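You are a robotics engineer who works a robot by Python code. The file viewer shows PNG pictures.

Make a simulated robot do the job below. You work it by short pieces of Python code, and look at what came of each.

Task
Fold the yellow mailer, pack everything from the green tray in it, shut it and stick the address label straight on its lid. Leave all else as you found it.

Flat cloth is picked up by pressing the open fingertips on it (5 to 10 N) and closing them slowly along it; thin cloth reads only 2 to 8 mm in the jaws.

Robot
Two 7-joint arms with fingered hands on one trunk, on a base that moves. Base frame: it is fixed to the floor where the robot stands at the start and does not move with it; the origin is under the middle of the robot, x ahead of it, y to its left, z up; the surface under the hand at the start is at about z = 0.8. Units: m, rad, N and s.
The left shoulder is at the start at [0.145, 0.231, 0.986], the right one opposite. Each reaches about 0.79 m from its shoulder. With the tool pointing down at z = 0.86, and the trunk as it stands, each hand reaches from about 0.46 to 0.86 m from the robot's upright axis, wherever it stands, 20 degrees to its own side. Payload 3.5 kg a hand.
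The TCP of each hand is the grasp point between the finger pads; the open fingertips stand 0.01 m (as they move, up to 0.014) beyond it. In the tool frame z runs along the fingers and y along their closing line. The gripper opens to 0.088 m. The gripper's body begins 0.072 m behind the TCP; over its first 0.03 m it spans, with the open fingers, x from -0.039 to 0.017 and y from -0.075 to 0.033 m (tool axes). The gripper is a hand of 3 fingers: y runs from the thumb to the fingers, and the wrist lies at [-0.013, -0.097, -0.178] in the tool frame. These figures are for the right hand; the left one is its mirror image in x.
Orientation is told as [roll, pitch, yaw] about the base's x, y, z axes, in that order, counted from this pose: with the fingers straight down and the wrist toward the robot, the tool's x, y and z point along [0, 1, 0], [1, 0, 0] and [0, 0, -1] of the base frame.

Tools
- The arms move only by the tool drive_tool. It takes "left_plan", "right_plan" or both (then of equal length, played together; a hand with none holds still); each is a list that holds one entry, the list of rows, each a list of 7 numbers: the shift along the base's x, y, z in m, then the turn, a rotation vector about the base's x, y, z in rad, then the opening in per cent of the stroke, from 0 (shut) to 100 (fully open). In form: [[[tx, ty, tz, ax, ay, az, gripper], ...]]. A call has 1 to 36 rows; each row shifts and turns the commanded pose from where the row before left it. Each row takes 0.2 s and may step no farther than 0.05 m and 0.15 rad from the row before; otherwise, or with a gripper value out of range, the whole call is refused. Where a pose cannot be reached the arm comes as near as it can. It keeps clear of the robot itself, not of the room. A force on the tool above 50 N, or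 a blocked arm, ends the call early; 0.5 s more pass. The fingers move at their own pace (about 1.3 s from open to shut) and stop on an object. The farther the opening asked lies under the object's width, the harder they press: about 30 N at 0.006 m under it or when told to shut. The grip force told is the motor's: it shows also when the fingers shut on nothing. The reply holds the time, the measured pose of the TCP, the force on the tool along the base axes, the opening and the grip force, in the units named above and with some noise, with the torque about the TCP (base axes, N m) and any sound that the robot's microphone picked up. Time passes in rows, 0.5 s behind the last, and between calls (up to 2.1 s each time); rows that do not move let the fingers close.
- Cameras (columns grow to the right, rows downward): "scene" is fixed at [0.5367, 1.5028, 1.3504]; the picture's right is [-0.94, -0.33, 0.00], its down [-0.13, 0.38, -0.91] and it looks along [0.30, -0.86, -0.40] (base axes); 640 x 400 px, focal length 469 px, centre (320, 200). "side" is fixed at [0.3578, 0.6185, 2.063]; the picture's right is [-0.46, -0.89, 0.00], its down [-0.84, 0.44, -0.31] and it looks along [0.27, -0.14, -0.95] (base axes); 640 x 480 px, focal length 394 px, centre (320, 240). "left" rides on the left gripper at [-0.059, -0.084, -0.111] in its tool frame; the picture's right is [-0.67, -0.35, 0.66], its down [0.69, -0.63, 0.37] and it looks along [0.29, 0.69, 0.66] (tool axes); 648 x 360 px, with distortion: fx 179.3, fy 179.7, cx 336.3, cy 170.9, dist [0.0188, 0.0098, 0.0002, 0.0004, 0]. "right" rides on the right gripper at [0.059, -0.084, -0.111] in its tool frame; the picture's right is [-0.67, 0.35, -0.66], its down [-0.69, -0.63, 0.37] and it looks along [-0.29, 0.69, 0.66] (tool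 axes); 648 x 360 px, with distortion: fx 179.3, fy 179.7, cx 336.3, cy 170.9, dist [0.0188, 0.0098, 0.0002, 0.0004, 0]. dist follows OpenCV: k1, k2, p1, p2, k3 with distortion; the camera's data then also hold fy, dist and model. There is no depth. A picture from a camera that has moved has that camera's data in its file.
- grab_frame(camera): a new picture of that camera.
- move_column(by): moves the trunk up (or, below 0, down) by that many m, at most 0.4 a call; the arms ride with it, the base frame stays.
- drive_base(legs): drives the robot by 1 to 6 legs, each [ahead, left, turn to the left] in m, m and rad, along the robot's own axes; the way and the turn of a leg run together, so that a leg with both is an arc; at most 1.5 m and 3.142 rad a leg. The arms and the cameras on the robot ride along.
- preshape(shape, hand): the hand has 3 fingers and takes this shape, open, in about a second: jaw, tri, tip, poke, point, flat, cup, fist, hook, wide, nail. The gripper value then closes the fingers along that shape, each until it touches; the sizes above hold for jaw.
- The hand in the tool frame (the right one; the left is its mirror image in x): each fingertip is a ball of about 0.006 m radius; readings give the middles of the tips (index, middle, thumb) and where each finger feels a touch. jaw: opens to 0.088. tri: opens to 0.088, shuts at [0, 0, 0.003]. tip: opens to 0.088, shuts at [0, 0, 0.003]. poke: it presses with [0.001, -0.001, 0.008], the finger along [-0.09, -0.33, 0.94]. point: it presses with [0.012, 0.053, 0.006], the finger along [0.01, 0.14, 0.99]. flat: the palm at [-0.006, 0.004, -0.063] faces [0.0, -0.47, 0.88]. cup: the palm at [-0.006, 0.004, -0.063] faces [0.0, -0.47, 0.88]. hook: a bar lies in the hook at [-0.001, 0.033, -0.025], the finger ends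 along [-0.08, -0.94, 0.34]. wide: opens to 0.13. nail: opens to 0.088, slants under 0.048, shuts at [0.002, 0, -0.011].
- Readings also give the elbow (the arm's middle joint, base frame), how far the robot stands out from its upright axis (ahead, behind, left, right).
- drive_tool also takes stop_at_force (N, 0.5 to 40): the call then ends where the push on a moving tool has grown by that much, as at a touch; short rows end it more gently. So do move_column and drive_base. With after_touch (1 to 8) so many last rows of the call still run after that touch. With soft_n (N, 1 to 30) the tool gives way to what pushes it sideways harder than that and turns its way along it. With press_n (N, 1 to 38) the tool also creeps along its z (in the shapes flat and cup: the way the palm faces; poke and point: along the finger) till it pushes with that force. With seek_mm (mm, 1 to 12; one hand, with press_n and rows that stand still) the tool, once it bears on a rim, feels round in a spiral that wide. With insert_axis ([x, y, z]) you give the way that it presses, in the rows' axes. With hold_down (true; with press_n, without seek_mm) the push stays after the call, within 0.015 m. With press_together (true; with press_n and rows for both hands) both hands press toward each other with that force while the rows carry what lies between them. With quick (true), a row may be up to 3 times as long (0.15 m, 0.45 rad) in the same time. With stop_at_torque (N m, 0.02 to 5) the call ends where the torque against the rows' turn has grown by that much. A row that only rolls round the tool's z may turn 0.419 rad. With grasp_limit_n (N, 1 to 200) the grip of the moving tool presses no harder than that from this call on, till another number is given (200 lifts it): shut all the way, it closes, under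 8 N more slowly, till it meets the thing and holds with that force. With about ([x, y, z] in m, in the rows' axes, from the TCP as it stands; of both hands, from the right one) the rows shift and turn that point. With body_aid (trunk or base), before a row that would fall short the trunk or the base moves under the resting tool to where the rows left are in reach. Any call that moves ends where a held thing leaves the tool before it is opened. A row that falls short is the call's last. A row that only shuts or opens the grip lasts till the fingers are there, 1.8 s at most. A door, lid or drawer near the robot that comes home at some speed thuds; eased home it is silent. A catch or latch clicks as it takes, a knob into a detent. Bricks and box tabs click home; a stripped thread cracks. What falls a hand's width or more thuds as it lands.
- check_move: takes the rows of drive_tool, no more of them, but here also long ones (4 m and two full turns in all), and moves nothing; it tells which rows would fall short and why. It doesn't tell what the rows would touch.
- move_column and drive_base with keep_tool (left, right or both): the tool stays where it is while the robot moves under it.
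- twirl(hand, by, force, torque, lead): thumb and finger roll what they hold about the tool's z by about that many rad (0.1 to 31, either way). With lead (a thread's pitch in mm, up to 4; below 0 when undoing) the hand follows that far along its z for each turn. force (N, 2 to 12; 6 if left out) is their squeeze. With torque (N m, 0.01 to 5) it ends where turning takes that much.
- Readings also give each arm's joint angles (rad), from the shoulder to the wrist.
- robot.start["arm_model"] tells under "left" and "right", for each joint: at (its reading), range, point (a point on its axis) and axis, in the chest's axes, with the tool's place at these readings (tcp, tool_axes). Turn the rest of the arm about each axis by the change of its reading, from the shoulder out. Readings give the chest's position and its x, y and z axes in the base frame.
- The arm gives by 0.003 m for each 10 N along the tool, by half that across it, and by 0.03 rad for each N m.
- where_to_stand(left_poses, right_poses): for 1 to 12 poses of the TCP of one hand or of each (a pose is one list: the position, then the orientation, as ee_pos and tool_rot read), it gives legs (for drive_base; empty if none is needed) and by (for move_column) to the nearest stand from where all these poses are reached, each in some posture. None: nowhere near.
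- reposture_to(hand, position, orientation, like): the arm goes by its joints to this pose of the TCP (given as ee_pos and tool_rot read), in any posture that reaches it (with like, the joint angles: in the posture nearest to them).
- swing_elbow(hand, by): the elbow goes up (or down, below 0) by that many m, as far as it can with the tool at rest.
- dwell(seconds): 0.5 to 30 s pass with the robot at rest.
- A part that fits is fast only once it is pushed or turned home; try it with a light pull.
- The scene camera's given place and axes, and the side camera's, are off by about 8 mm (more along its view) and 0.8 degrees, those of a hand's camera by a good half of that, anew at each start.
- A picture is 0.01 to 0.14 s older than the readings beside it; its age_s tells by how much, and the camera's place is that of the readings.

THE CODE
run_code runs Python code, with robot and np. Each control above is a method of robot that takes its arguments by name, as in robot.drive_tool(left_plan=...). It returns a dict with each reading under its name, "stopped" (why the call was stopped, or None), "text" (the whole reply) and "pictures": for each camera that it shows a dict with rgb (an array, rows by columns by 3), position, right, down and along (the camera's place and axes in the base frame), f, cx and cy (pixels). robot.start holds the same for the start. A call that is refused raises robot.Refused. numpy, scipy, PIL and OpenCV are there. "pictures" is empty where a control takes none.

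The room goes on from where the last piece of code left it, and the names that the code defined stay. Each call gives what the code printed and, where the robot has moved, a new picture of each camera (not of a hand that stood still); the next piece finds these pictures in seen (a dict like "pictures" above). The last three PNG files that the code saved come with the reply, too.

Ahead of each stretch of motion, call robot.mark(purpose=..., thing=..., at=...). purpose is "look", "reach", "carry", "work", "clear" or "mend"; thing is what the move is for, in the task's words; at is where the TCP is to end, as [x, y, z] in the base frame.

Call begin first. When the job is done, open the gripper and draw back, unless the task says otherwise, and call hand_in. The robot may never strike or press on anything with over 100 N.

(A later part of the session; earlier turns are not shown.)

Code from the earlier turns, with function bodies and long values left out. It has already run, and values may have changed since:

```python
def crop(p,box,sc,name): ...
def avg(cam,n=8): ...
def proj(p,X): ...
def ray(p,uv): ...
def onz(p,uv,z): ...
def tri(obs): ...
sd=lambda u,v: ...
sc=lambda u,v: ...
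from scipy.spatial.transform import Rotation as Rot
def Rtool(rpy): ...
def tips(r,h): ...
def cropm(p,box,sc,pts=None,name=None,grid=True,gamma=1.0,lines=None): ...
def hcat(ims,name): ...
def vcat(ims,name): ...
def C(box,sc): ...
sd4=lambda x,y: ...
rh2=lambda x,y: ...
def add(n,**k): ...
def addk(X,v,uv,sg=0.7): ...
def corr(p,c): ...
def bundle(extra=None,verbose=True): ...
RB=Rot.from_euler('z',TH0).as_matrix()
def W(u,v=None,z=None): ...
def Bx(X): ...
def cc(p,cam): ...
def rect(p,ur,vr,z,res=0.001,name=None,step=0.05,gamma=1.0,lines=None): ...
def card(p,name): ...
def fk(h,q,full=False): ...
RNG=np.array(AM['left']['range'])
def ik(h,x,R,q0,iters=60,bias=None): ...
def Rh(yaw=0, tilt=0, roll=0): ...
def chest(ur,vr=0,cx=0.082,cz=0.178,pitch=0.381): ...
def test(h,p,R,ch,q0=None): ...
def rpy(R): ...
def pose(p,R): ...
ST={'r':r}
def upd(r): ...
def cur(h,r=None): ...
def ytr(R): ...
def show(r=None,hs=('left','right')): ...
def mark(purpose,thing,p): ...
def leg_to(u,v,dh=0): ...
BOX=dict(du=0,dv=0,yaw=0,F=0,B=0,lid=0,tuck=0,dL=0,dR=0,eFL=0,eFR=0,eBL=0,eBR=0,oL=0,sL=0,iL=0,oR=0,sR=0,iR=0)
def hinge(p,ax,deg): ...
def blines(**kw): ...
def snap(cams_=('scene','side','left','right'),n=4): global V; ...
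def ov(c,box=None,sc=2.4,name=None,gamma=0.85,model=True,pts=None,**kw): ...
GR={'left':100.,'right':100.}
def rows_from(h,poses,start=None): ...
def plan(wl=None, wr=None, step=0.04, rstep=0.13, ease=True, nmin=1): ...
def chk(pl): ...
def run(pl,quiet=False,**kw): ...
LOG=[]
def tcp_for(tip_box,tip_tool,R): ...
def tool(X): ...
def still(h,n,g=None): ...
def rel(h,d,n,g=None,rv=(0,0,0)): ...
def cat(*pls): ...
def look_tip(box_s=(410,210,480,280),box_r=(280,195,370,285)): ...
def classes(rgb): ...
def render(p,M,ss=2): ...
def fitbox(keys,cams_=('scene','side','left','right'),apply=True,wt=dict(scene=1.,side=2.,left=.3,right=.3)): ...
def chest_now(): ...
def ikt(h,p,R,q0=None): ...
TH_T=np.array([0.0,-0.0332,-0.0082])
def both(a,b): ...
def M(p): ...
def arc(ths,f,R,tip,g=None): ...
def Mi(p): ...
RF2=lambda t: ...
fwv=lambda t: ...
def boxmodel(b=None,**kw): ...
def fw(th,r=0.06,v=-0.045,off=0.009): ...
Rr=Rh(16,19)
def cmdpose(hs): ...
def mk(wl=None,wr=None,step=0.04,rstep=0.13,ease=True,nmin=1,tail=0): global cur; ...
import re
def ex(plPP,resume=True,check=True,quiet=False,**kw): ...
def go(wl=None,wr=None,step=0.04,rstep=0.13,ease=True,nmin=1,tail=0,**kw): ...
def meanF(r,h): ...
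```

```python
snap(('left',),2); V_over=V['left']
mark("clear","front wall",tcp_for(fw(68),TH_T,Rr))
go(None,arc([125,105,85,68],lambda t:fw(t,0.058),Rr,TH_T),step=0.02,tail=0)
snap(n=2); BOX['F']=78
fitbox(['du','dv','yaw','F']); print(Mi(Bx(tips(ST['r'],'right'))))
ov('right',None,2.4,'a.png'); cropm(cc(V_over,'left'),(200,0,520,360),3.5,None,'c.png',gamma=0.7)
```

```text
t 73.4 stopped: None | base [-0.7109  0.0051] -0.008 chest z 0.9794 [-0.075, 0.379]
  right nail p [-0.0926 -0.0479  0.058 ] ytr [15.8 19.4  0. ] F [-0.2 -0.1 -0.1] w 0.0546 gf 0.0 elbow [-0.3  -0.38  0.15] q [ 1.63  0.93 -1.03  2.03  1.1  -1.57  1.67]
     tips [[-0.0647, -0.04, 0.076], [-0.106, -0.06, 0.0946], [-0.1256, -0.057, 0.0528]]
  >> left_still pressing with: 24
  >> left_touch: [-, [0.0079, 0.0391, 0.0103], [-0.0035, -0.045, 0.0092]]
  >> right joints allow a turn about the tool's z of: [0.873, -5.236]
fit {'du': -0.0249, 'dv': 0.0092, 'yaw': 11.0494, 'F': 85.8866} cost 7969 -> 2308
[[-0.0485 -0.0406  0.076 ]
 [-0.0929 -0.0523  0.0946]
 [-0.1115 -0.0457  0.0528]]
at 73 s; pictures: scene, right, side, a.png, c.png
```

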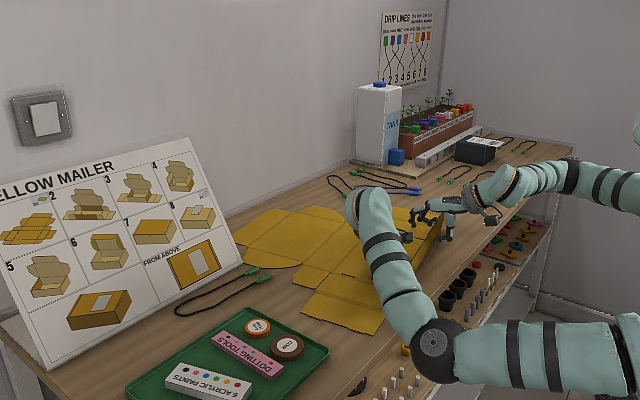

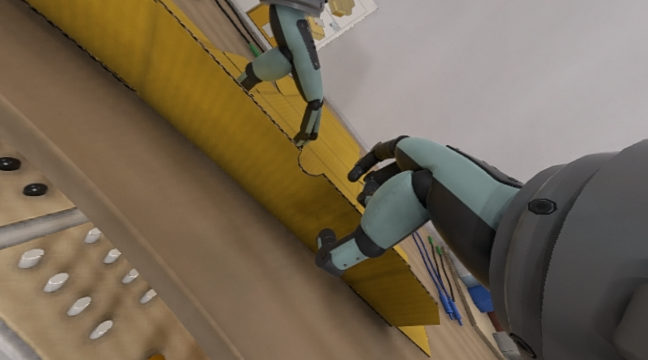

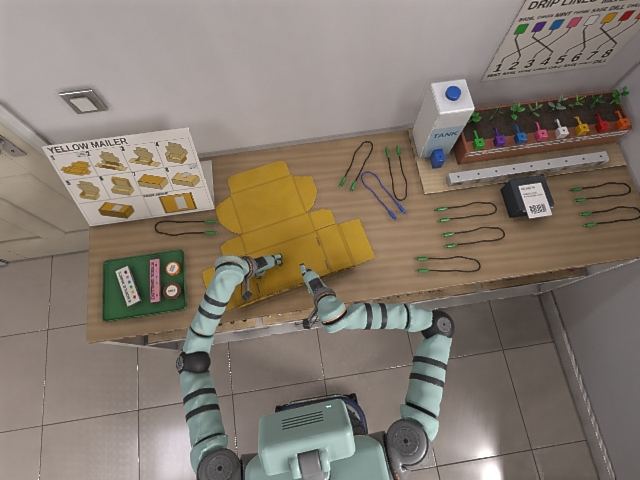

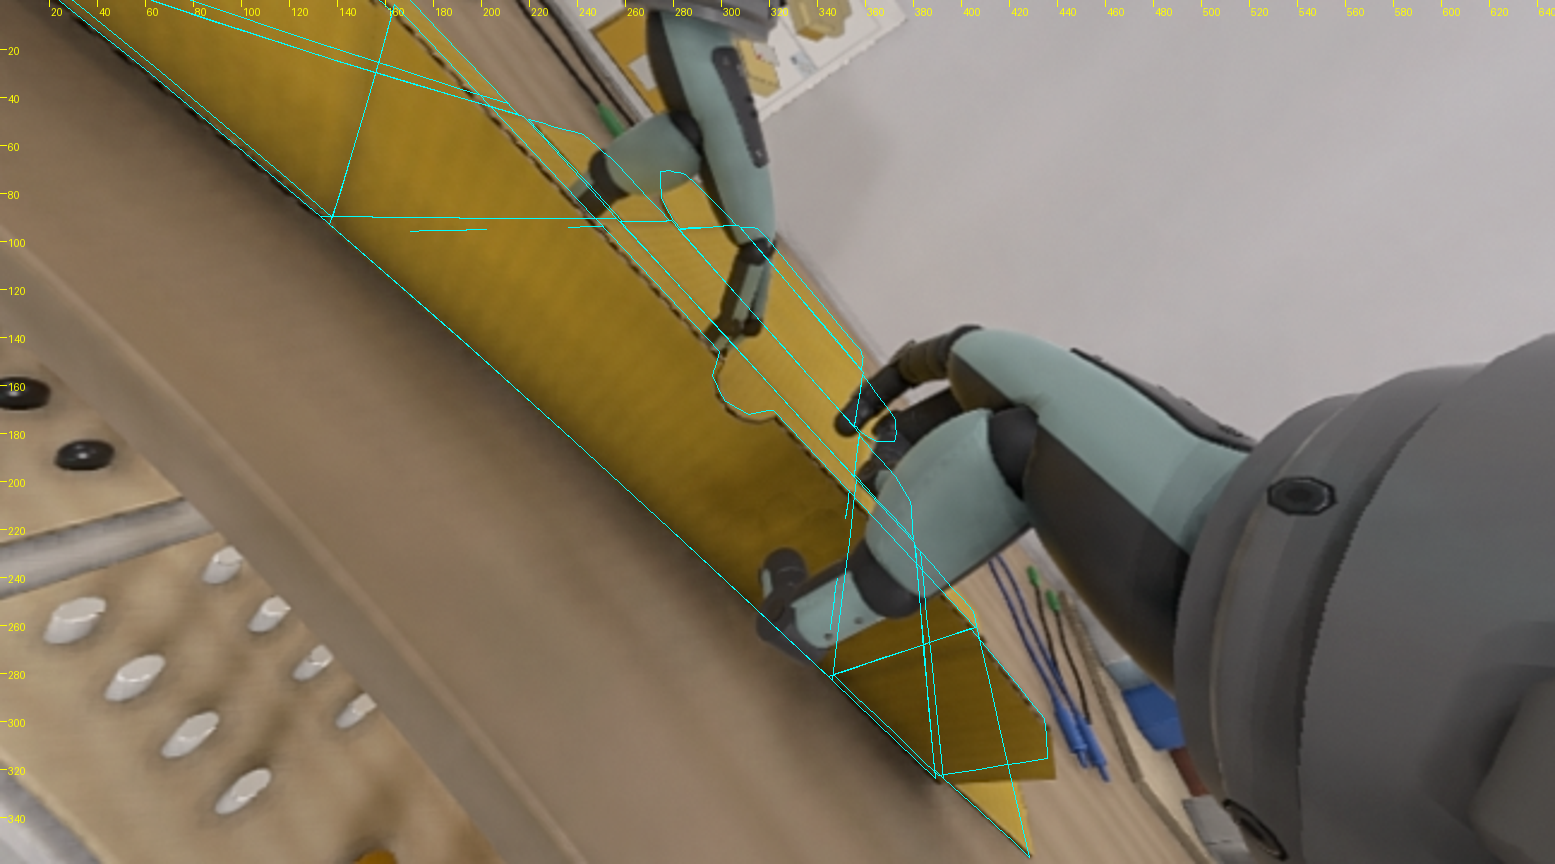

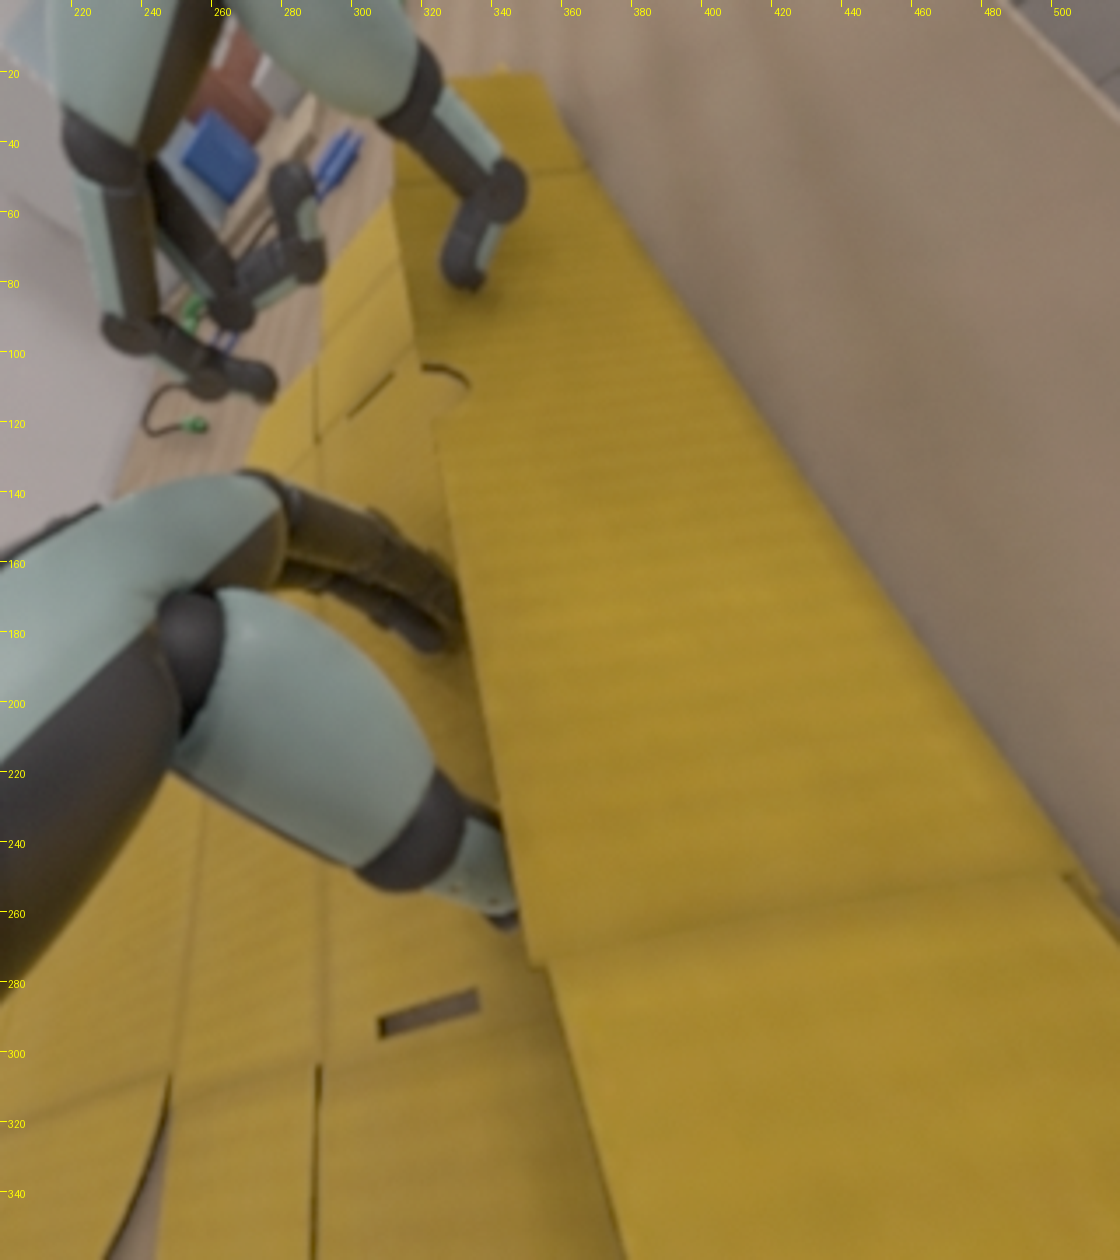

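```python
mark("clear","yellow mailer",(-0.034,0.07,0.10))
r=upd(robot.move_column(by=0.09)); show(); print(r['chest position'],r['chest axes'],chest_now(),r['stands out'])
```

```text
t 75.0 stopped: None | base [-0.711  0.005] -0.008 chest z 1.0838 [-0.165, 0.289]
  left jaw p [-0.033   0.0714  0.0874] ytr [-64.   -0.3  -0.6] F [-0.7 -0.   0.2] w 0.0651 gf 0.2 elbow [-0.32  0.28  0.21] q [ 1.4   0.46 -0.52  0.93  1.72 -1.59 -0.14]
     tips [[-0.0203, 0.0339, 0.0843], [-0.0078, 0.0401, 0.0839], [-0.0497, 0.1059, 0.0848]]
  right nail p [-0.0887 -0.0463  0.1442] ytr [15.9 19.1  0.1] F [-0.8 -0.2 -0.1] w 0.0546 gf 0.1 elbow [-0.35 -0.34  0.19] q [ 1.27  0.69 -0.78  1.83  0.98 -1.57  1.37]
     tips [[-0.0608, -0.0383, 0.162], [-0.1019, -0.0584, 0.1809], [-0.1217, -0.0554, 0.1392]]
[0.0816, 0.7605, 1.0838] [[0.9232, -0.3117, -0.2249], [0.3199, 0.9475, 0.0001], [0.2131, -0.072, 0.9744]] (array([-0.6635,  0.0015,  0.2818]), array([[ 0.9744,  0.0046,  0.2249],
       [-0.0045,  1.    , -0.0011],
       [-0.2249,  0.0001,  0.9744]])) [0.721, 0.265, 0.353, 0.415]
at 75 s; pictures: scene, right, left, side
```

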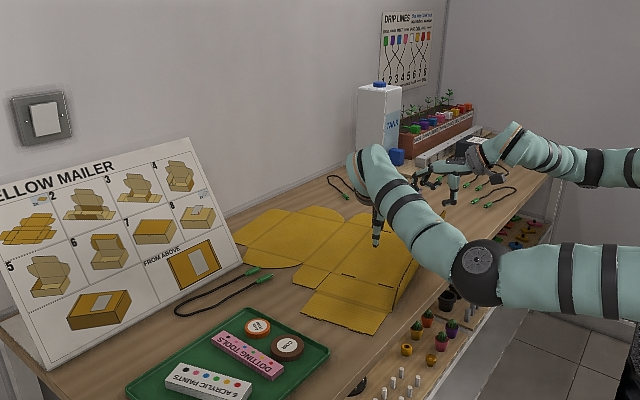

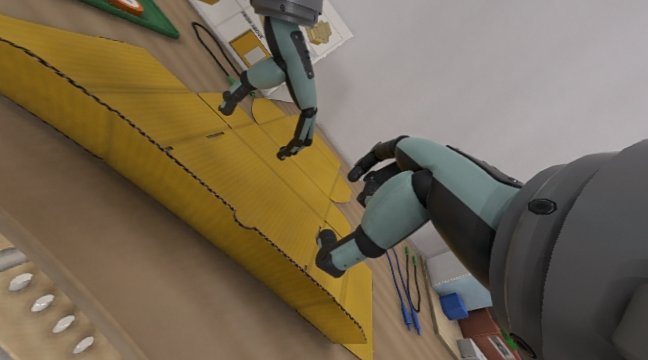

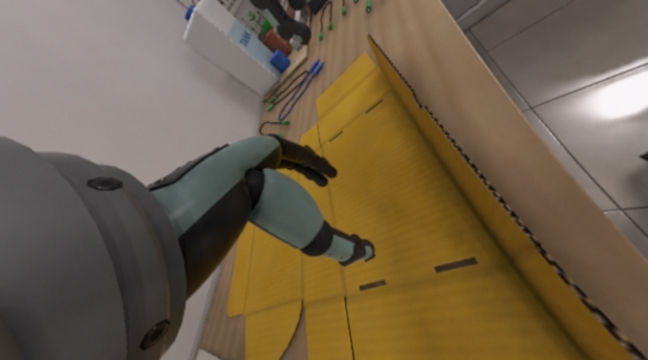

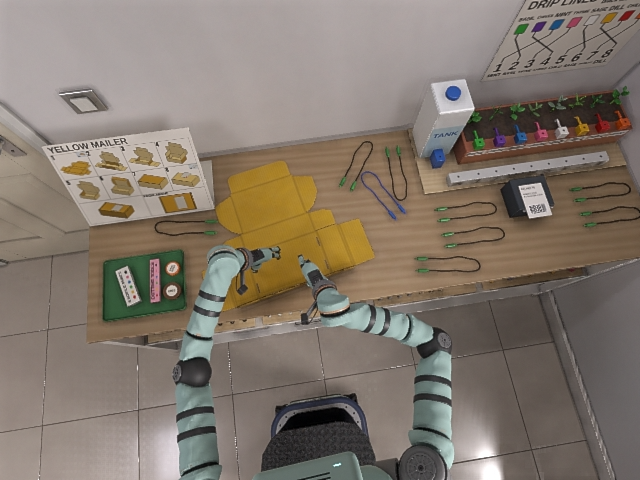

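```python
def seg(a,b,r0,r1=None,n=None):
    a=np.array(a,float);b=np.array(b,float); r1=r0 if r1 is None else r1; n=n or max(2,int(np.linalg.norm(a-b)/0.007)+1)
    return [np.r_[a+(b-a)*t,r0+(r1-r0)*t] for t in np.linspace(0,1,n)]
def handmodel(h,shape='jaw',op=100):
    S={}; k=op/100
    if shape=='jaw':
        yt=0.006+0.0435*k
        S['index']=seg((0.012,0.022,-0.069),(0.009,0.040+0.008*k,-0.036),0.009,0.008)+seg((0.009,0.040+0.008*k,-0.036),(0.006,yt+0.010-0.007*k,-0.011),0.0075)+seg((0.006,yt+0.010-0.007*k,-0.011),(0.005,yt,0.002),0.0065,0.006)
        S['middle']=seg((-0.010,0.024,-0.072),(-0.009,0.040+0.002*k,-0.036),0.009,0.008)+seg((-0.009,0.040+0.002*k,-0.036),(-0.009,yt+0.010-0.012*k,-0.011),0.0075)+seg((-0.009,yt+0.010-0.012*k,-0.011),(-0.009,yt,0.003),0.0065,0.006)
        S['thumb']=seg((0.003,-0.024,-0.075),(0,-0.022-0.018*k,-0.040),0.016,0.011)+seg((0,-0.022-0.018*k,-0.040),(0,-yt-0.006+0.009*k,-0.017),0.008)+seg((0,-yt-0.006+0.009*k,-0.017),(0,-yt,0.001),0.007,0.006)
    elif shape=='nail':
        S['index']=seg((0.011,0.024,-0.068),(0.004,0.050,-0.037),0.009,0.008)+seg((0.004,0.050,-0.037),(0,0.043,-0.013),0.0075)+seg((0,0.043,-0.013),(0,0.0327,-0.0064),0.0065)
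        S['middle']=seg((-0.010,0.024,-0.072),(-0.009,0.034,-0.036),0.009,0.008)+seg((-0.009,0.034,-0.036),(-0.008,0.009,-0.028),0.0075)+seg((-0.008,0.009,-0.028),(-0.008,-0.003,-0.04),0.0065)
        S['thumb']=seg((0.003,-0.024,-0.075),(0,-0.040,-0.043),0.016,0.011)+seg((0,-0.040,-0.043),(0,-0.051,-0.016),0.008)+seg((0,-0.051,-0.016),(0,-0.033,-0.008),0.007,0.006)
    S['palm']=sum([seg((x,0.012,-0.078),(x-0.008,-0.045,-0.112),0.013,0.017) for x in(-0.012,0.0,0.01)],[])
    S['wrist']=seg((-0.013,-0.060,-0.129),(-0.013,-0.097,-0.178),0.037,0.05,n=5)
    S['cam']=seg((0.059,-0.09,-0.118),(0.02,-0.08,-0.15),0.02,0.01,n=4)
    out={}
    for n,L in S.items():
        A=np.array(L)
        if h=='left': A[:,0]*=-1
        out[n]=A
    return out
def place(Hm,p,R): return {n:np.c_[A[:,:3]@R.T+p,A[:,3]] for n,A in Hm.items()}
from matplotlib.path import Path as MPath
def polydist(L,X):
    P_=L[:-1]; n=np.cross(P_-P_.mean(0),np.roll(P_,-1,0)-P_.mean(0)).sum(0); n/=np.linalg.norm(n)
    e1=(P_[1]-P_[0])/np.linalg.norm(P_[1]-P_[0]); e2=np.cross(n,e1); B_=np.array([e1,e2]).T
    q=(X-P_[0])@B_; d=(X-P_[0])@n; poly=((L-P_[0])@B_)
    a=poly[:-1]; b=poly[1:]; ab=b-a; t=np.clip(((q[:,None]-a)*ab).sum(-1)/(ab**2).sum(-1),0,1); de=np.linalg.norm(q[:,None]-a-t[...,None]*ab,axis=-1).min(1)
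    ins=((a[:,1]>q[:,None,1])!=(b[:,1]>q[:,None,1]))&(q[:,None,0]<(b[:,0]-a[:,0])*(q[:,None,1]-a[:,1])/(b[:,1]-a[:,1]+1e-12)+a[:,0])
    return np.where(ins.sum(1)%2==1,np.abs(d),np.hypot(d,de))
def clear(Hp,Mo,thr=0.006):
    o={}
    for n,A in Hp.items():
        for m,L in Mo.items():
            if m.startswith('slot'): continue
            d=(polydist(L,A[:,:3])-A[:,3]).min()-0.0015
            if d<thr: o[n+'-'+m]=round(float(d)*1000)
        A2=A[A[:,0]+A[:,3]>-0.177]
        if len(A2):
            d=(A2[:,2]-A2[:,3]).min()
            if d<0.016: o[n+'-table']=round(float(d)*1000)
    return o
def Rside(g,th,beta,gam):
    t=np.radians(th); es=np.array([np.cos(t),0,np.sin(t)]); n=np.array([np.sin(t),0,-np.cos(t)]); d=np.array([0,-g,0.]); b=np.radians(beta); c=np.radians(gam)
    d=np.cos(c)*d-np.sin(c)*es
    z=np.cos(b)*d-np.sin(b)*n; y=np.cos(b)*n+np.sin(b)*d
    return np.array([np.cross(y,z),y,z]).T
def bw(th,r,v,off=0.009,c=-0.095):
    t=np.radians(th); return np.array([c+0.0795+r*np.cos(t)+off*np.sin(t),v,0.003+r*np.sin(t)-off*np.cos(t)])
FT={'left':np.array([0.002,0.0495,0.0028]),'right':np.array([-0.002,0.0495,0.0028])}
HL=handmodel('left'); c=-0.095
def chest_at(ur,vr=0,hd=0):
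    cp,CA=chest_now(); b=Bx([*ST['r']['robot x, y, heading'][:2],0.8]); Rz=Rot.from_euler('z',hd,degrees=True).as_matrix()
    return Rz@(cp-b)+np.array([ur,vr,0]),Rz@CA
for beta,gam in((30,20),(20,25),(35,30)):
  print('beta,gam',beta,gam); q=ST['r']['left_joint angles']; q,e,_=test('left',(0,0.2,0.1),Rh(-70,10),chest_at(-0.57),q)
  for th,thh in((90,85),(60,60),(40,50),(25,45),(60,60),(90,85),(115,100),(135,105)):
    R=Rside(1,thh,beta,gam); p=tcp_for(bw(th,0.058,0.10),FT['left'],R)
    q,e,pts=test('left',p,R,chest_at(-0.57),q)
    print(th,'err',round(e,3),q.round(2),'elbow',pts[3].round(2),'wrist',pts[5].round(2),clear(place(HL,p,R),boxmodel(du=c,dv=0,yaw=0,B=th)))
```

```text
Traceback (most recent call last):
  File "code41", line 26, in <module>
    from matplotlib.path import Path as MPath
ModuleNotFoundError: No module named 'matplotlib'
at 75 s; pictures: none, as the robot has not moved
```

```python
def polydist(L,X):
    P_=L[:-1]; n=np.cross(P_-P_.mean(0),np.roll(P_,-1,0)-P_.mean(0)).sum(0); n/=np.linalg.norm(n)
    e1=(P_[1]-P_[0])/np.linalg.norm(P_[1]-P_[0]); e2=np.cross(n,e1); B_=np.array([e1,e2]).T
    q=(X-P_[0])@B_; d=(X-P_[0])@n; poly=((L-P_[0])@B_)
    a=poly[:-1]; b=poly[1:]; ab=b-a; t=np.clip(((q[:,None]-a)*ab).sum(-1)/(ab**2).sum(-1),0,1); de=np.linalg.norm(q[:,None]-a-t[...,None]*ab,axis=-1).min(1)
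    ins=((a[:,1]>q[:,None,1])!=(b[:,1]>q[:,None,1]))&(q[:,None,0]<(b[:,0]-a[:,0])*(q[:,None,1]-a[:,1])/(b[:,1]-a[:,1]+1e-12)+a[:,0])
    return np.where(ins.sum(1)%2==1,np.abs(d),np.hypot(d,de))
def clear(Hp,Mo,thr=0.006):
    o={}
    for n,A in Hp.items():
        for m,L in Mo.items():
            if m.startswith('slot'): continue
            d=(polydist(L,A[:,:3])-A[:,3]).min()-0.0015
            if d<thr: o[n+'-'+m]=round(float(d)*1000)
        A2=A[A[:,0]+A[:,3]>-0.177]
        if len(A2):
            d=(A2[:,2]-A2[:,3]).min()
            if d<0.016: o[n+'-table']=round(float(d)*1000)
    return o
def Rside(g,th,beta,gam):
    t=np.radians(th); es=np.array([np.cos(t),0,np.sin(t)]); n=np.array([np.sin(t),0,-np.cos(t)]); d=np.array([0,-g,0.]); b=np.radians(beta); c=np.radians(gam)
    d=np.cos(c)*d-np.sin(c)*es
    z=np.cos(b)*d-np.sin(b)*n; y=np.cos(b)*n+np.sin(b)*d
    return np.array([np.cross(y,z),y,z]).T
def bw(th,r,v,off=0.009,c=-0.095):
    t=np.radians(th); return np.array([c+0.0795+r*np.cos(t)+off*np.sin(t),v,0.003+r*np.sin(t)-off*np.cos(t)])
FT={'left':np.array([0.002,0.0495,0.0028]),'right':np.array([-0.002,0.0495,0.0028])}
HL=handmodel('left'); c=-0.095
def chest_at(ur,vr=0,hd=0):
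    cp,CA=chest_now(); b=Bx([*ST['r']['robot x, y, heading'][:2],0.8]); Rz=Rot.from_euler('z',hd,degrees=True).as_matrix()
    return Rz@(cp-b)+np.array([ur,vr,0]),Rz@CA
for beta,gam in((30,20),(20,25),(35,30)):
  print('beta,gam',beta,gam); q=ST['r']['left_joint angles']; q,e,_=test('left',(0,0.2,0.1),Rh(-70,10),chest_at(-0.55),q)
  for th,thh in((90,85),(60,60),(40,50),(25,45),(60,60),(90,85),(115,100),(135,105)):
    R=Rside(1,thh,beta,gam); p=tcp_for(bw(th,0.058,0.10),FT['left'],R)
    q,e,pts=test('left',p,R,chest_at(-0.55),q)
    print(th,'err',round(e,3),q.round(2),'elbow',pts[3].round(2),'wrist',pts[5].round(2),clear(place(HL,p,R),boxmodel(du=c,dv=0,yaw=0,B=th)))
```

```text
beta,gam 30 20
90 err 0.0 [ 0.69  0.86 -0.39  1.61  2.39 -1.28  0.78] elbow [-0.3   0.43  0.11] wrist [-0.04  0.32  0.13] {'index-B': 2, 'index-lid': 6, 'middle-B': 1, 'middle-eBL': 6}
60 err 0.0 [ 0.92  0.84 -0.59  1.28  2.65 -1.5   1.09] elbow [-0.25  0.41  0.14] wrist [0.02 0.32 0.13] {'index-B': 2, 'index-lid': 5, 'middle-B': 1}
40 err 0.0 [ 1.01  0.78 -0.66  1.07  2.77 -1.63  1.19] elbow [-0.23  0.39  0.14] wrist [0.05 0.32 0.11] {'index-B': 1, 'index-lid': 4, 'middle-B': 3}
25 err 0.0 [ 1.06  0.73 -0.7   0.93  2.83 -1.72  1.23] elbow [-0.21  0.37  0.14] wrist [0.06 0.32 0.09] {'index-B': 0, 'index-lid': 4, 'index-dL': 3, 'index-table': 13, 'middle-B': 4, 'middle-table': 7, 'palm-table': 16}
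60 err 0.0 [ 0.93  0.85 -0.61  1.28  2.67 -1.48  1.07] elbow [-0.25  0.41  0.14] wrist [0.02 0.32 0.13] {'index-B': 2, 'index-lid': 5, 'middle-B': 1}
90 err 0.0 [ 0.71  0.91 -0.45  1.61  2.44 -1.22  0.74] elbow [-0.3   0.44  0.12] wrist [-0.04  0.32  0.13] {'index-B': 2, 'index-lid': 6, 'middle-B': 1, 'middle-eBL': 6}
115 err 0.0 [ 0.55  0.89 -0.35  1.78  2.3  -1.11  0.51] elbow [-0.34  0.45  0.1 ] wrist [-0.08  0.32  0.12] {'index-B': 4, 'middle-B': 0, 'middle-eBL': 5}
135 err 0.0 [ 0.45  0.87 -0.31  1.84  2.25 -1.07  0.41] elbow [-0.36  0.45  0.08] wrist [-0.1   0.32  0.11] {'index-B': 5, 'middle-B': -2, 'middle-eBL': 4}
beta,gam 20 25
90 err 0.0 [ 0.61  0.89 -0.34  1.82  2.06 -1.1   0.96] elbow [-0.32  0.44  0.1 ] wrist [-0.07  0.3   0.15] {'index-B': 2, 'index-lid': 6, 'index-dL': 6, 'middle-B': 1, 'middle-eBL': 3, 'palm-dL': 5}
60 err 0.0 [ 0.87  0.89 -0.54  1.5   2.36 -1.34  1.25] elbow [-0.26  0.43  0.14] wrist [-0.    0.3   0.16] {'index-B': 2, 'index-lid': 5, 'index-dL': 3, 'middle-B': 1, 'middle-eBL': 4, 'palm-dL': 5}
40 err 0.0 [ 0.97  0.84 -0.62  1.3   2.49 -1.48  1.32] elbow [-0.24  0.41  0.15] wrist [0.03 0.3  0.15] {'index-B': 1, 'index-lid': 5, 'index-dL': -3, 'middle-B': 3, 'middle-eBL': 3}
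25 err 0.0 [ 1.02  0.8  -0.65  1.17  2.55 -1.55  1.35] elbow [-0.23  0.39  0.15] wrist [0.05 0.3  0.13] {'index-B': -1, 'index-lid': 3, 'index-dL': -7, 'index-eBL': 6, 'index-table': 15, 'middle-B': 3, 'middle-eBL': 1, 'middle-table': 9}
60 err 0.0 [ 0.88  0.91 -0.56  1.5   2.37 -1.33  1.23] elbow [-0.26  0.43  0.14] wrist [-0.    0.3   0.16] {'index-B': 2, 'index-lid': 5, 'index-dL': 3, 'middle-B': 1, 'middle-eBL': 4, 'palm-dL': 5}
90 err 0.0 [ 0.63  0.94 -0.4   1.82  2.09 -1.04  0.93] elbow [-0.32  0.45  0.11] wrist [-0.07  0.3   0.15] {'index-B': 2, 'index-lid': 6, 'index-dL': 6, 'middle-B': 1, 'middle-eBL': 3, 'palm-dL': 5}
115 err 0.0 [ 0.44  0.89 -0.3   1.97  1.94 -0.9   0.69] elbow [-0.36  0.45  0.09] wrist [-0.12  0.3   0.13] {'index-B': 3, 'middle-B': 0, 'middle-eBL': 3}
135 err 0.0 [ 0.34  0.85 -0.27  2.02  1.89 -0.86  0.57] elbow [-0.39  0.45  0.07] wrist [-0.14  0.3   0.11] {'index-B': 5, 'middle-B': -2, 'middle-eBL': 3, 'thumb-dL': 4}
beta,gam 35 30
90 err 0.0 [ 0.84  0.92 -0.5   1.57  2.4  -1.42  0.91] elbow [-0.27  0.43  0.14] wrist [-0.01  0.31  0.17] {'index-B': 3, 'middle-B': 1}
60 err 0.0 [ 1.1   0.81 -0.72  1.11  2.75 -1.74  1.16] elbow [-0.21  0.39  0.17] wrist [0.06 0.31 0.15] {'index-B': 2, 'index-lid': 6, 'middle-B': 1}
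40 err 0.0 [ 1.18  0.67 -0.69  0.79  2.84 -2.    1.3 ] elbow [-0.19  0.34  0.16] wrist [0.09 0.31 0.13] {'index-B': 1, 'index-lid': 5, 'middle-B': 2, 'palm-dL': 3}
25 err 0.0 [ 1.24  0.54 -0.6   0.51  2.84 -2.2   1.37] elbow [-0.18  0.31  0.17] wrist [0.1  0.31 0.11] {'index-B': 0, 'index-lid': 4, 'index-dL': -1, 'index-table': 13, 'middle-B': 3, 'middle-table': 8, 'palm-dL': -3}
60 err 0.0 [ 1.04  0.73 -0.51  1.1   2.64 -1.87  1.28] elbow [-0.22  0.37  0.14] wrist [0.06 0.31 0.15] {'index-B': 2, 'index-lid': 6, 'middle-B': 1}
90 err 0.0 [ 0.79  0.8  -0.34  1.56  2.32 -1.58  1.02] elbow [-0.27  0.41  0.11] wrist [-0.01  0.31  0.17] {'index-B': 3, 'middle-B': 1}
115 err 0.0 [ 0.61  0.79 -0.23  1.8   2.13 -1.44  0.85] elbow [-0.32  0.42  0.08] wrist [-0.07  0.31  0.16] {'index-B': 4, 'middle-B': 0, 'thumb-dL': 5}
135 err 0.0 [ 0.51  0.77 -0.18  1.89  2.06 -1.4   0.77] elbow [-0.34  0.43  0.07] wrist [-0.09  0.31  0.15] {'index-B': 5, 'middle-B': -2, 'thumb-dL': 0}
at 75 s; pictures: none, as the robot has not moved
```

```python
HR=handmodel('right')
def seqtest(h,poses,ch,q=None,verbose=True):
    q=ST['r'][h+'_joint angles'] if q is None else q; worst=9
    for nm,p,R in poses:
        q,e,pts=test(h,p,R,ch,q); m=np.minimum(q-RNG[:,0],RNG[:,1]-q)
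        if verbose: print('  ',h,nm,'err',round(e,3),q.round(2),'elbow',pts[3].round(2),'margin',m.min().round(2))
    return q
RP=[('pre',(-0.106,-0.007,0.12),Rh(11,3)),('pinch',(-0.106,-0.007,0.047),Rh(11,3)),('pulled',(-0.178,0,0.05),Rh(0,3)),('lift',(-0.14,0,0.19),Rh(0,-27)),('down',(-0.178,0,0.047),Rh(0,3)),('hold',(-0.172,0,0.012),Rh(0,0))]
LP=[('a',(0,0.2,0.1),Rh(-70,10))]
for nm,t,thh in(('park',(0.02,0.24,0.16),60),('pre',(0.0,0.21,0.03),55),('in',(0.0,0.10,0.03),55),('low',bw(25,0.058,0.1),55),('90',bw(90,0.058,0.1),85),('135',bw(135,0.058,0.1),105)):
    R=Rside(1,thh,30,20); LP.append((nm,tcp_for(t,FT['left'],R),R))
for st in((-0.57,0.0,0),(-0.56,0.0,-8),(-0.58,0.03,-10)):
    print(st); seqtest('right',RP,chest_at(*st)); seqtest('left',LP,chest_at(*st))
Rp=Rh(0,0); print(clear(place(HR,np.array([-0.172,0,0.012]),Rp),boxmodel(du=-0.095,dv=0,yaw=0,F=85,B=135)))
```

```text
(-0.57, 0.0, 0)
   right pre err 0.0 [ 1.33  0.54 -0.88  2.16  1.56 -2.39  2.19] elbow [-0.19 -0.3   0.18] margin 0.35
   right pinch err 0.0 [ 1.11  0.48 -0.93  2.13  1.21 -2.24  1.99] elbow [-0.22 -0.31  0.12] margin 0.39
   right pulled err 0.0 [ 1.28  0.43 -1.17  2.28  1.76 -2.84  2.97] elbow [-0.2  -0.28  0.15] margin 0.02
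   right lift err 0.0 [ 1.64  0.53 -0.83  1.83  2.51 -2.66  2.64] elbow [-0.17 -0.27  0.27] margin 0.2
   right down err 0.0 [ 1.26  0.43 -1.17  2.27  1.74 -2.84  2.96] elbow [-0.2  -0.28  0.15] margin 0.02
   right hold err 0.0 [ 0.99  0.33 -1.03  2.2   1.44 -2.78  2.6 ] elbow [-0.25 -0.27  0.07] margin 0.08
   left a err 0.0 [ 0.9   0.88 -0.24  1.61  2.06 -1.65 -0.17] elbow [-0.28  0.43  0.15] margin 0.81
   left park err 0.003 [ 1.02  0.85 -0.06  1.    2.84 -2.3   1.6 ] elbow [-0.25  0.41  0.17] margin 0.02
   left pre err 0.0 [ 0.84  0.67 -0.03  0.97  2.64 -2.23  1.42] elbow [-0.27  0.39  0.1 ] margin 0.23
   left in err 0.0 [ 0.82  0.49 -0.06  1.2   2.37 -1.99  1.47] elbow [-0.27  0.34  0.07] margin 0.49
   left low err 0.0 [ 0.99  0.46 -0.06  0.87  2.35 -2.04  1.33] elbow [-0.24  0.32  0.1 ] margin 0.52
   left 90 err 0.0 [ 0.69  0.43  0.08  1.51  2.16 -1.86  1.09] elbow [-0.31  0.34  0.04] margin 0.7
   left 135 err 0.0 [ 0.48  0.3   0.18  1.76  2.05 -1.82  0.77] elbow [-0.37  0.32  0.  ] margin 0.7
(-0.56, 0.0, -8)
   right pre err 0.0 [ 1.38  0.37 -0.92  2.05  1.47 -2.32  2.07] elbow [-0.21 -0.3   0.18] margin 0.46
   right pinch err 0.0 [ 1.19  0.34 -1.    2.02  1.16 -2.15  1.9 ] elbow [-0.24 -0.31  0.12] margin 0.49
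   right pulled err 0.0 [ 1.2   0.24 -1.12  2.18  1.62 -2.84  2.76] elbow [-0.24 -0.28  0.12] margin 0.02
   right lift err 0.0 [ 1.66  0.32 -0.81  1.7   2.48 -2.74  2.61] elbow [-0.19 -0.27  0.26] margin 0.13
   right down err 0.0 [ 1.18  0.23 -1.12  2.17  1.6  -2.84  2.73] elbow [-0.24 -0.28  0.11] margin 0.02
   right hold err 0.0 [ 0.98  0.18 -1.05  2.1   1.27 -2.66  2.37] elbow [-0.28 -0.27  0.06] margin 0.2
   left a err 0.0 [ 0.63  1.07 -0.07  1.78  2.11 -1.56 -0.16] elbow [-0.27  0.44  0.15] margin 0.74
   left park err 0.018 [ 0.74  0.95  0.21  1.21  2.84 -2.33  1.71] elbow [-0.25  0.42  0.14] margin 0.02
   left pre err 0.0 [ 0.59  0.72  0.23  1.19  2.67 -2.31  1.56] elbow [-0.27  0.38  0.08] margin 0.19
   left in err 0.0 [ 0.62  0.5   0.2   1.41  2.38 -2.12  1.62] elbow [-0.27  0.33  0.04] margin 0.48
   left low err 0.0 [ 0.76  0.49  0.2   1.16  2.34 -2.15  1.52] elbow [-0.23  0.31  0.06] margin 0.52
   left 90 err 0.0 [ 0.53  0.37  0.36  1.69  2.2  -2.08  1.26] elbow [-0.3   0.3   0.02] margin 0.66
   left 135 err 0.0 [ 0.37  0.18  0.47  1.91  2.12 -2.09  0.92] elbow [-0.36  0.27 -0.01] margin 0.58
(-0.58, 0.03, -10)
   right pre err 0.0 [ 1.37  0.43 -0.9   2.01  1.41 -2.17  1.89] elbow [-0.25 -0.3   0.18] margin 0.5
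   right pinch err 0.0 [ 1.2   0.4  -0.98  1.98  1.14 -2.01  1.76] elbow [-0.27 -0.31  0.13] margin 0.53
   right pulled err 0.0 [ 1.14  0.29 -1.04  2.17  1.42 -2.64  2.44] elbow [-0.28 -0.28  0.11] margin 0.22
   right lift err 0.0 [ 1.65  0.35 -0.8   1.65  2.42 -2.7   2.45] elbow [-0.22 -0.26  0.26] margin 0.17
   right down err 0.0 [ 1.    0.2  -0.95  2.17  1.33 -2.73  2.33] elbow [-0.31 -0.26  0.07] margin 0.13
   right hold err 0.0 [ 1.    0.25 -1.01  2.09  1.19 -2.48  2.18] elbow [-0.31 -0.27  0.07] margin 0.39
   left a err 0.0 [ 0.68  1.04 -0.1   1.75  2.05 -1.54 -0.12] elbow [-0.26  0.45  0.15] margin 0.76
   left park err 0.003 [ 0.74  1.01  0.09  1.22  2.84 -2.14  1.58] elbow [-0.25  0.45  0.16] margin 0.02
   left pre err 0.0 [ 0.6   0.8   0.09  1.19  2.65 -2.09  1.41] elbow [-0.28  0.42  0.09] margin 0.22
   left in err 0.0 [ 0.64  0.62  0.03  1.37  2.37 -1.86  1.47] elbow [-0.27  0.37  0.06] margin 0.49
   left low err 0.0 [ 0.79  0.59  0.01  1.1   2.37 -1.92  1.37] elbow [-0.24  0.35  0.08] margin 0.49
   left 90 err 0.0 [ 0.52  0.53  0.18  1.65  2.16 -1.76  1.11] elbow [-0.3   0.36  0.04] margin 0.71
   left 135 err 0.0 [ 0.33  0.37  0.28  1.88  2.03 -1.72  0.77] elbow [-0.37  0.34 -0.  ] margin 0.63
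{'index-base': 0, 'index-table': 4, 'middle-base': -1, 'middle-table': 3, 'thumb-F': 4, 'wrist-tuck': -2}
at 75 s; pictures: none, as the robot has not moved
```

```python
mark("reach","yellow mailer: front wall",(-0.106,-0.007,0.047))
r=upd(robot.drive_base(legs=[leg_to(-0.585,0.02,np.radians(-6))],keep_tool='both')); show()
r=upd(robot.preshape(shape='jaw',hand='right')); GR['right']=100.; show(hs=['right'])
snap(n=2); fitbox(['du','dv','yaw','F'])
ov('right',None,2.4,'a.png')
```

```text
t 78.3 stopped: None | base [-0.5833  0.0163] -0.104 chest z 1.085 [-0.165, 0.289]
  left jaw p [-0.0313  0.0724  0.0903] ytr [-63.9  -0.   -0.2] F [ 0.5 -0.3  0.2] w 0.0651 gf 0.1 elbow [-0.22  0.38  0.16] q [ 1.04  0.79 -0.51  1.81  1.72 -1.64  0.41]
     tips [[-0.0185, 0.0349, 0.0873], [-0.006, 0.0412, 0.0871], [-0.048, 0.1069, 0.0875]]
  right nail p [-0.0874 -0.0454  0.1464] ytr [16.  19.4 -0.2] F [ 0.2 -1.1 -0.3] w 0.0546 gf 0.1 elbow [-0.26 -0.36  0.17] q [ 1.21  0.67 -0.81  2.25  1.07 -1.92  1.68]
     tips [[-0.0596, -0.0373, 0.1643], [-0.1008, -0.0575, 0.183], [-0.1204, -0.0547, 0.1413]]
t 79.2 stopped: None | base [-0.5835  0.0162] -0.104 chest z 1.0849 [-0.165, 0.289]
  right jaw p [-0.0876 -0.0453  0.1467] ytr [16.1 19.4  0.1] F [-0.3 -0.2  0.4] w 0.078 gf 0.1 elbow [-0.26 -0.36  0.17] q [ 1.21  0.67 -0.81  2.25  1.07 -1.92  1.68]
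     tips [[-0.0444, -0.0283, 0.1611], [-0.0428, -0.0422, 0.1582], [-0.1312, -0.0559, 0.1284]]
fit {'du': -0.0243, 'dv': 0.0089, 'yaw': 10.9745, 'F': 83.7609} cost 2670 -> 2098
at 80 s; pictures: scene, right, side, a.png
```

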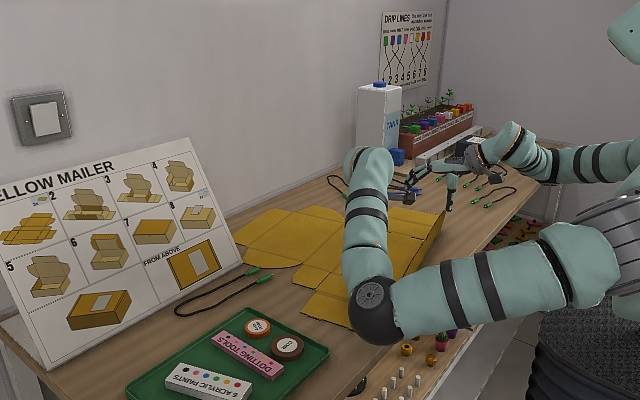

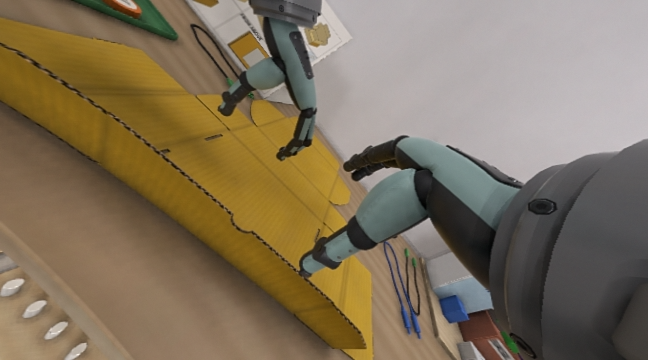

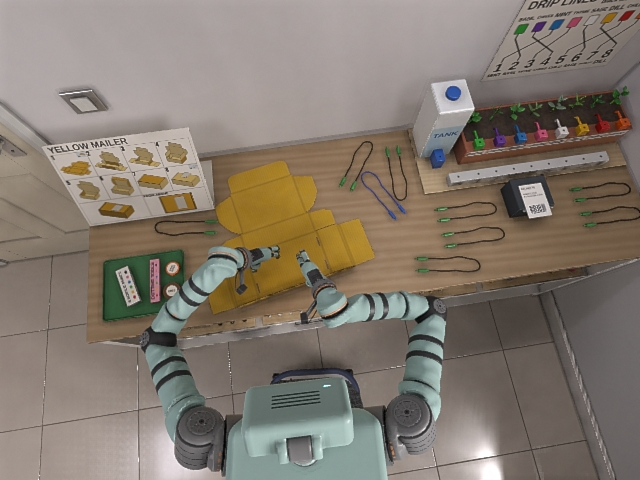

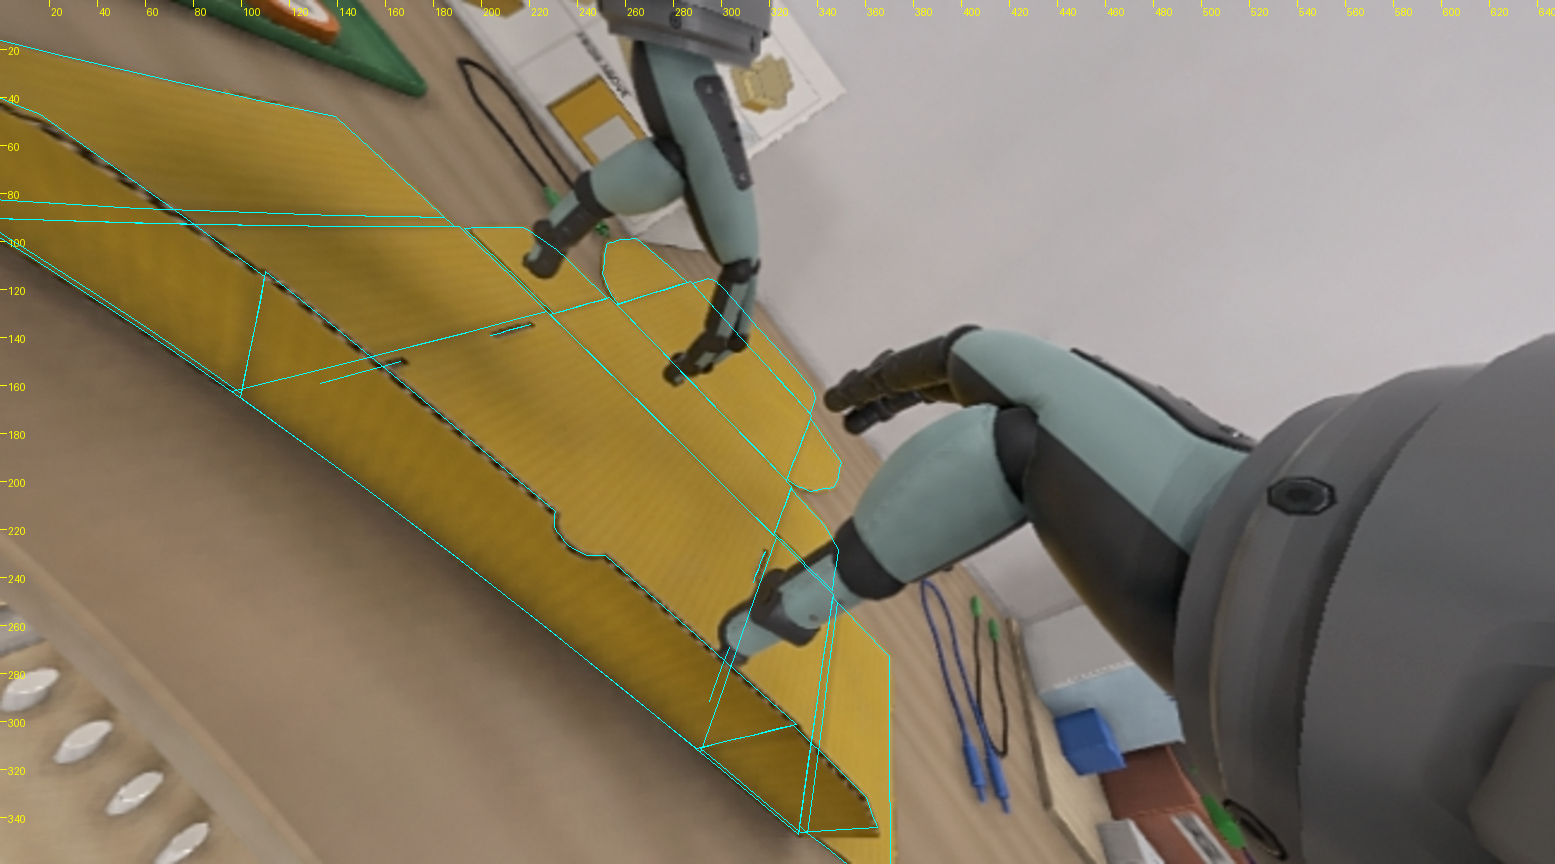

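```python
pin=M((-0.0855,0.0,0.046)); Rpin=Rh(BOX['yaw'],6)
Rpk=Rside(1,70,28,20); ppk=tcp_for((0.01,0.225,0.15),FT['left'],Rpk)
pl=mk([((-0.03,0.16,0.14),Rot.from_matrix(Rpk@cur('left')[1].T).__pow__(0.45).as_matrix()@cur('left')[1],90),(ppk,Rpk,100),(None,)],
      [(pin+[-0.004,-0.005,0.055],Rpin,70),(pin+[0,0,0.005],Rpin,45),(pin,Rpin,40)],step=0.03,tail=1)
ex(pl)
mark("work","pinch the front wall",pin)
r=run(still('right',1,0),grasp_limit_n=28); print(r['text'][-600:])
```

```text
t 83.9 stopped: None | base [-0.5834  0.0162] -0.104 chest z 1.0839 [-0.165, 0.289]
  left jaw p [-0.0251  0.2489  0.174 ] ytr [ 43.7 -75.1 -62. ] F [-0.2  0.2 -0.1] w 0.0826 gf 0.1 elbow [-0.29  0.47  0.17] q [ 0.77  1.07 -0.16  1.32  2.76 -1.77  1.18]
     tips [[0.0101, 0.2241, 0.1568], [0.0092, 0.2272, 0.1432], [-0.0649, 0.27, 0.1975]]
  right jaw p [-0.1095 -0.0077  0.0454] ytr [11.1  6.1  0. ] F [-0.5 -0.2 -0.8] w 0.0358 gf 0.0 elbow [-0.26 -0.31  0.13] q [ 1.16  0.49 -0.99  2.07  1.07 -2.02  1.84]
     tips [[-0.0874, 0.0011, 0.0448], [-0.0846, -0.012, 0.0451], [-0.1328, -0.0123, 0.0412]]
  >> left joints allow a turn about the tool's z of: [1.047, -0.698]
  >> right joints allow a turn about the tool's z of: [0.524, -5.411]
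t 86.0 stopped: None | base [-0.5834  0.0162] -0.104 chest z 1.0839 [-0.165, 0.289]
  right jaw p [-0.1093 -0.0075  0.0452] ytr [11.2  6.2 -0.1] F [0.5 0.2 0.6] w 0.0001 gf 28.2 elbow [-0.26 -0.31  0.14] q [ 1.16  0.49 -0.99  2.07  1.07 -2.02  1.84]
     tips [[-0.1072, -0.003, 0.0439], [-0.1036, -0.0173, 0.042], [-0.1163, -0.0089, 0.0416]]
  >> left_mean force: [0.07, -0.13, 0.13]
  >> right_mean force: [0.06, 0.19, 0.1]
  >> right_touch: [[0.0035, -0.0004, 0.0019], [-0.0117, -0.0007, 0.0041], [0.0004, -0.0044, 0.0014]]
  >> right joints allow a turn about the tool's z of: [0.524, -5.411]
.0028, 0.0016], [-0.0107, 0.0033, 0.0036], [0.0, -0.0075, 0.0028]]
right_touch: [[0.0035, -0.0004, 0.0019], [-0.0117, -0.0007, 0.0041], [0.0004, -0.0044, 0.0014]]
right_joint angles: [1.157, 0.49, -0.993, 2.073, 1.072, -2.019, 1.84]
right_elbow: [0.3659, 0.3329, 0.9351]
right joints allow a turn about the tool's z of: [0.524, -5.411]
trunk travel left (down, up): [-0.165, 0.289]
robot x, y, heading: [0.167, 0.7477, -0.425]
stands out: [0.598, 0.255, 0.555, 0.362]
chest position: [0.2053, 0.7334, 1.0839]
chest axes: [[0.8896, -0.399, -0.2224], [0.409, 0.9125, -0.0014], [0.2035, -0.0897, 0.975]]
at 86 s; pictures: scene, right, left, side
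```

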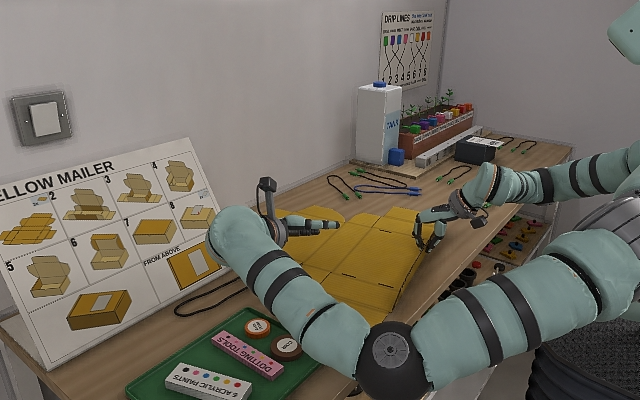

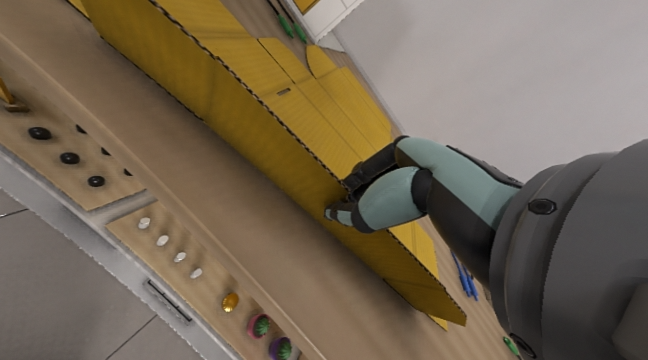

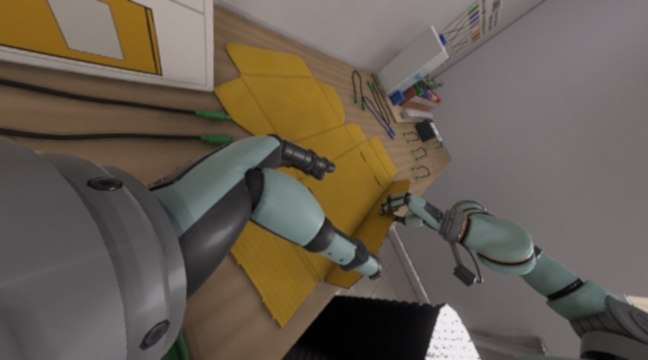

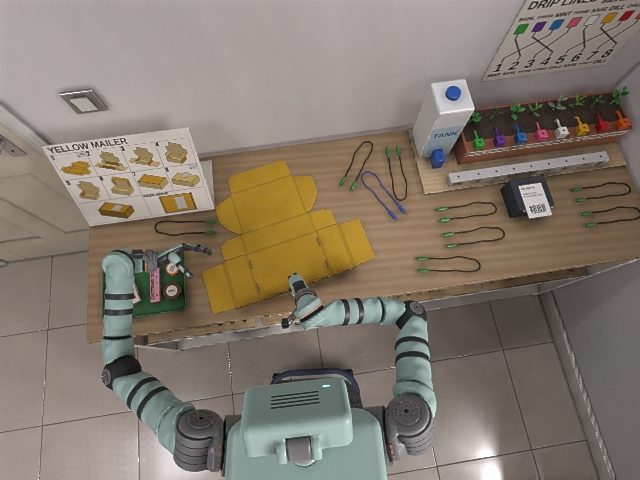

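```python
mark("work","square the mailer and lift its front",(-0.148,0,0.175))
go(None,[((-0.135,-0.005,0.056),Rh(7,4)),((-0.168,0,0.075),Rh(0,0)),((-0.163,0,0.125),Rh(0,-12)),((-0.148,0,0.175),Rh(0,-24))],step=0.02,rstep=0.07,resume=False)
snap(n=2)
BOX.update(du=-0.11,dv=0,yaw=0,dz=0.05,pitch=28,B=10,lid=8,tuck=4,F=84)
fitbox(['du','dv','yaw','dz','pitch']); fitbox(['du','dv','yaw','dz','pitch','B','lid','tuck','F'])
ov('left',(150,0,520,360),4,'a.png'); ov('scene',(200,120,520,360),4.5,'b.png');ov('side',(90,140,400,360),4.5,'c.png')
```

```text
t 89.1 stopped: None | base [-0.5834  0.0162] -0.104 chest z 1.0843 [-0.165, 0.289]
  right jaw p [-0.146  -0.0009  0.1768] ytr [  0.  -23.8  -0.2] F [ 0.4  0.1 -0.2] w 0.0001 gf 28.3 elbow [-0.21 -0.29  0.3 ] q [ 1.7   0.55 -0.96  1.81  2.25 -2.35  2.32]
     tips [[-0.1441, 0.0031, 0.1742], [-0.1454, -0.0093, 0.1726], [-0.1534, 0.0006, 0.1776]]
  >> right_touch: [[0.0049, -0.0004, 0.0033], [-0.0093, -0.0008, 0.0042], [-0.0003, -0.004, 0.0029]]
  >> right joints allow a turn about the tool's z of: [1.047, -2.094]
fit {'du': -0.0992, 'dv': -0.0053, 'yaw': -1.9596, 'dz': 0.0638, 'pitch': 26.5821} cost 12658 -> 4456
fit {'du': -0.0949, 'dv': -0.004, 'yaw': -2.6926, 'dz': 0.0751, 'pitch': 21.4186, 'B': 7.115, 'lid': -2.6199, 'tuck': 6.7679, 'F': 86.7636} cost 4539 -> 2134
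at 89 s; pictures: scene, right, side, a.png, b.png, c.png
```

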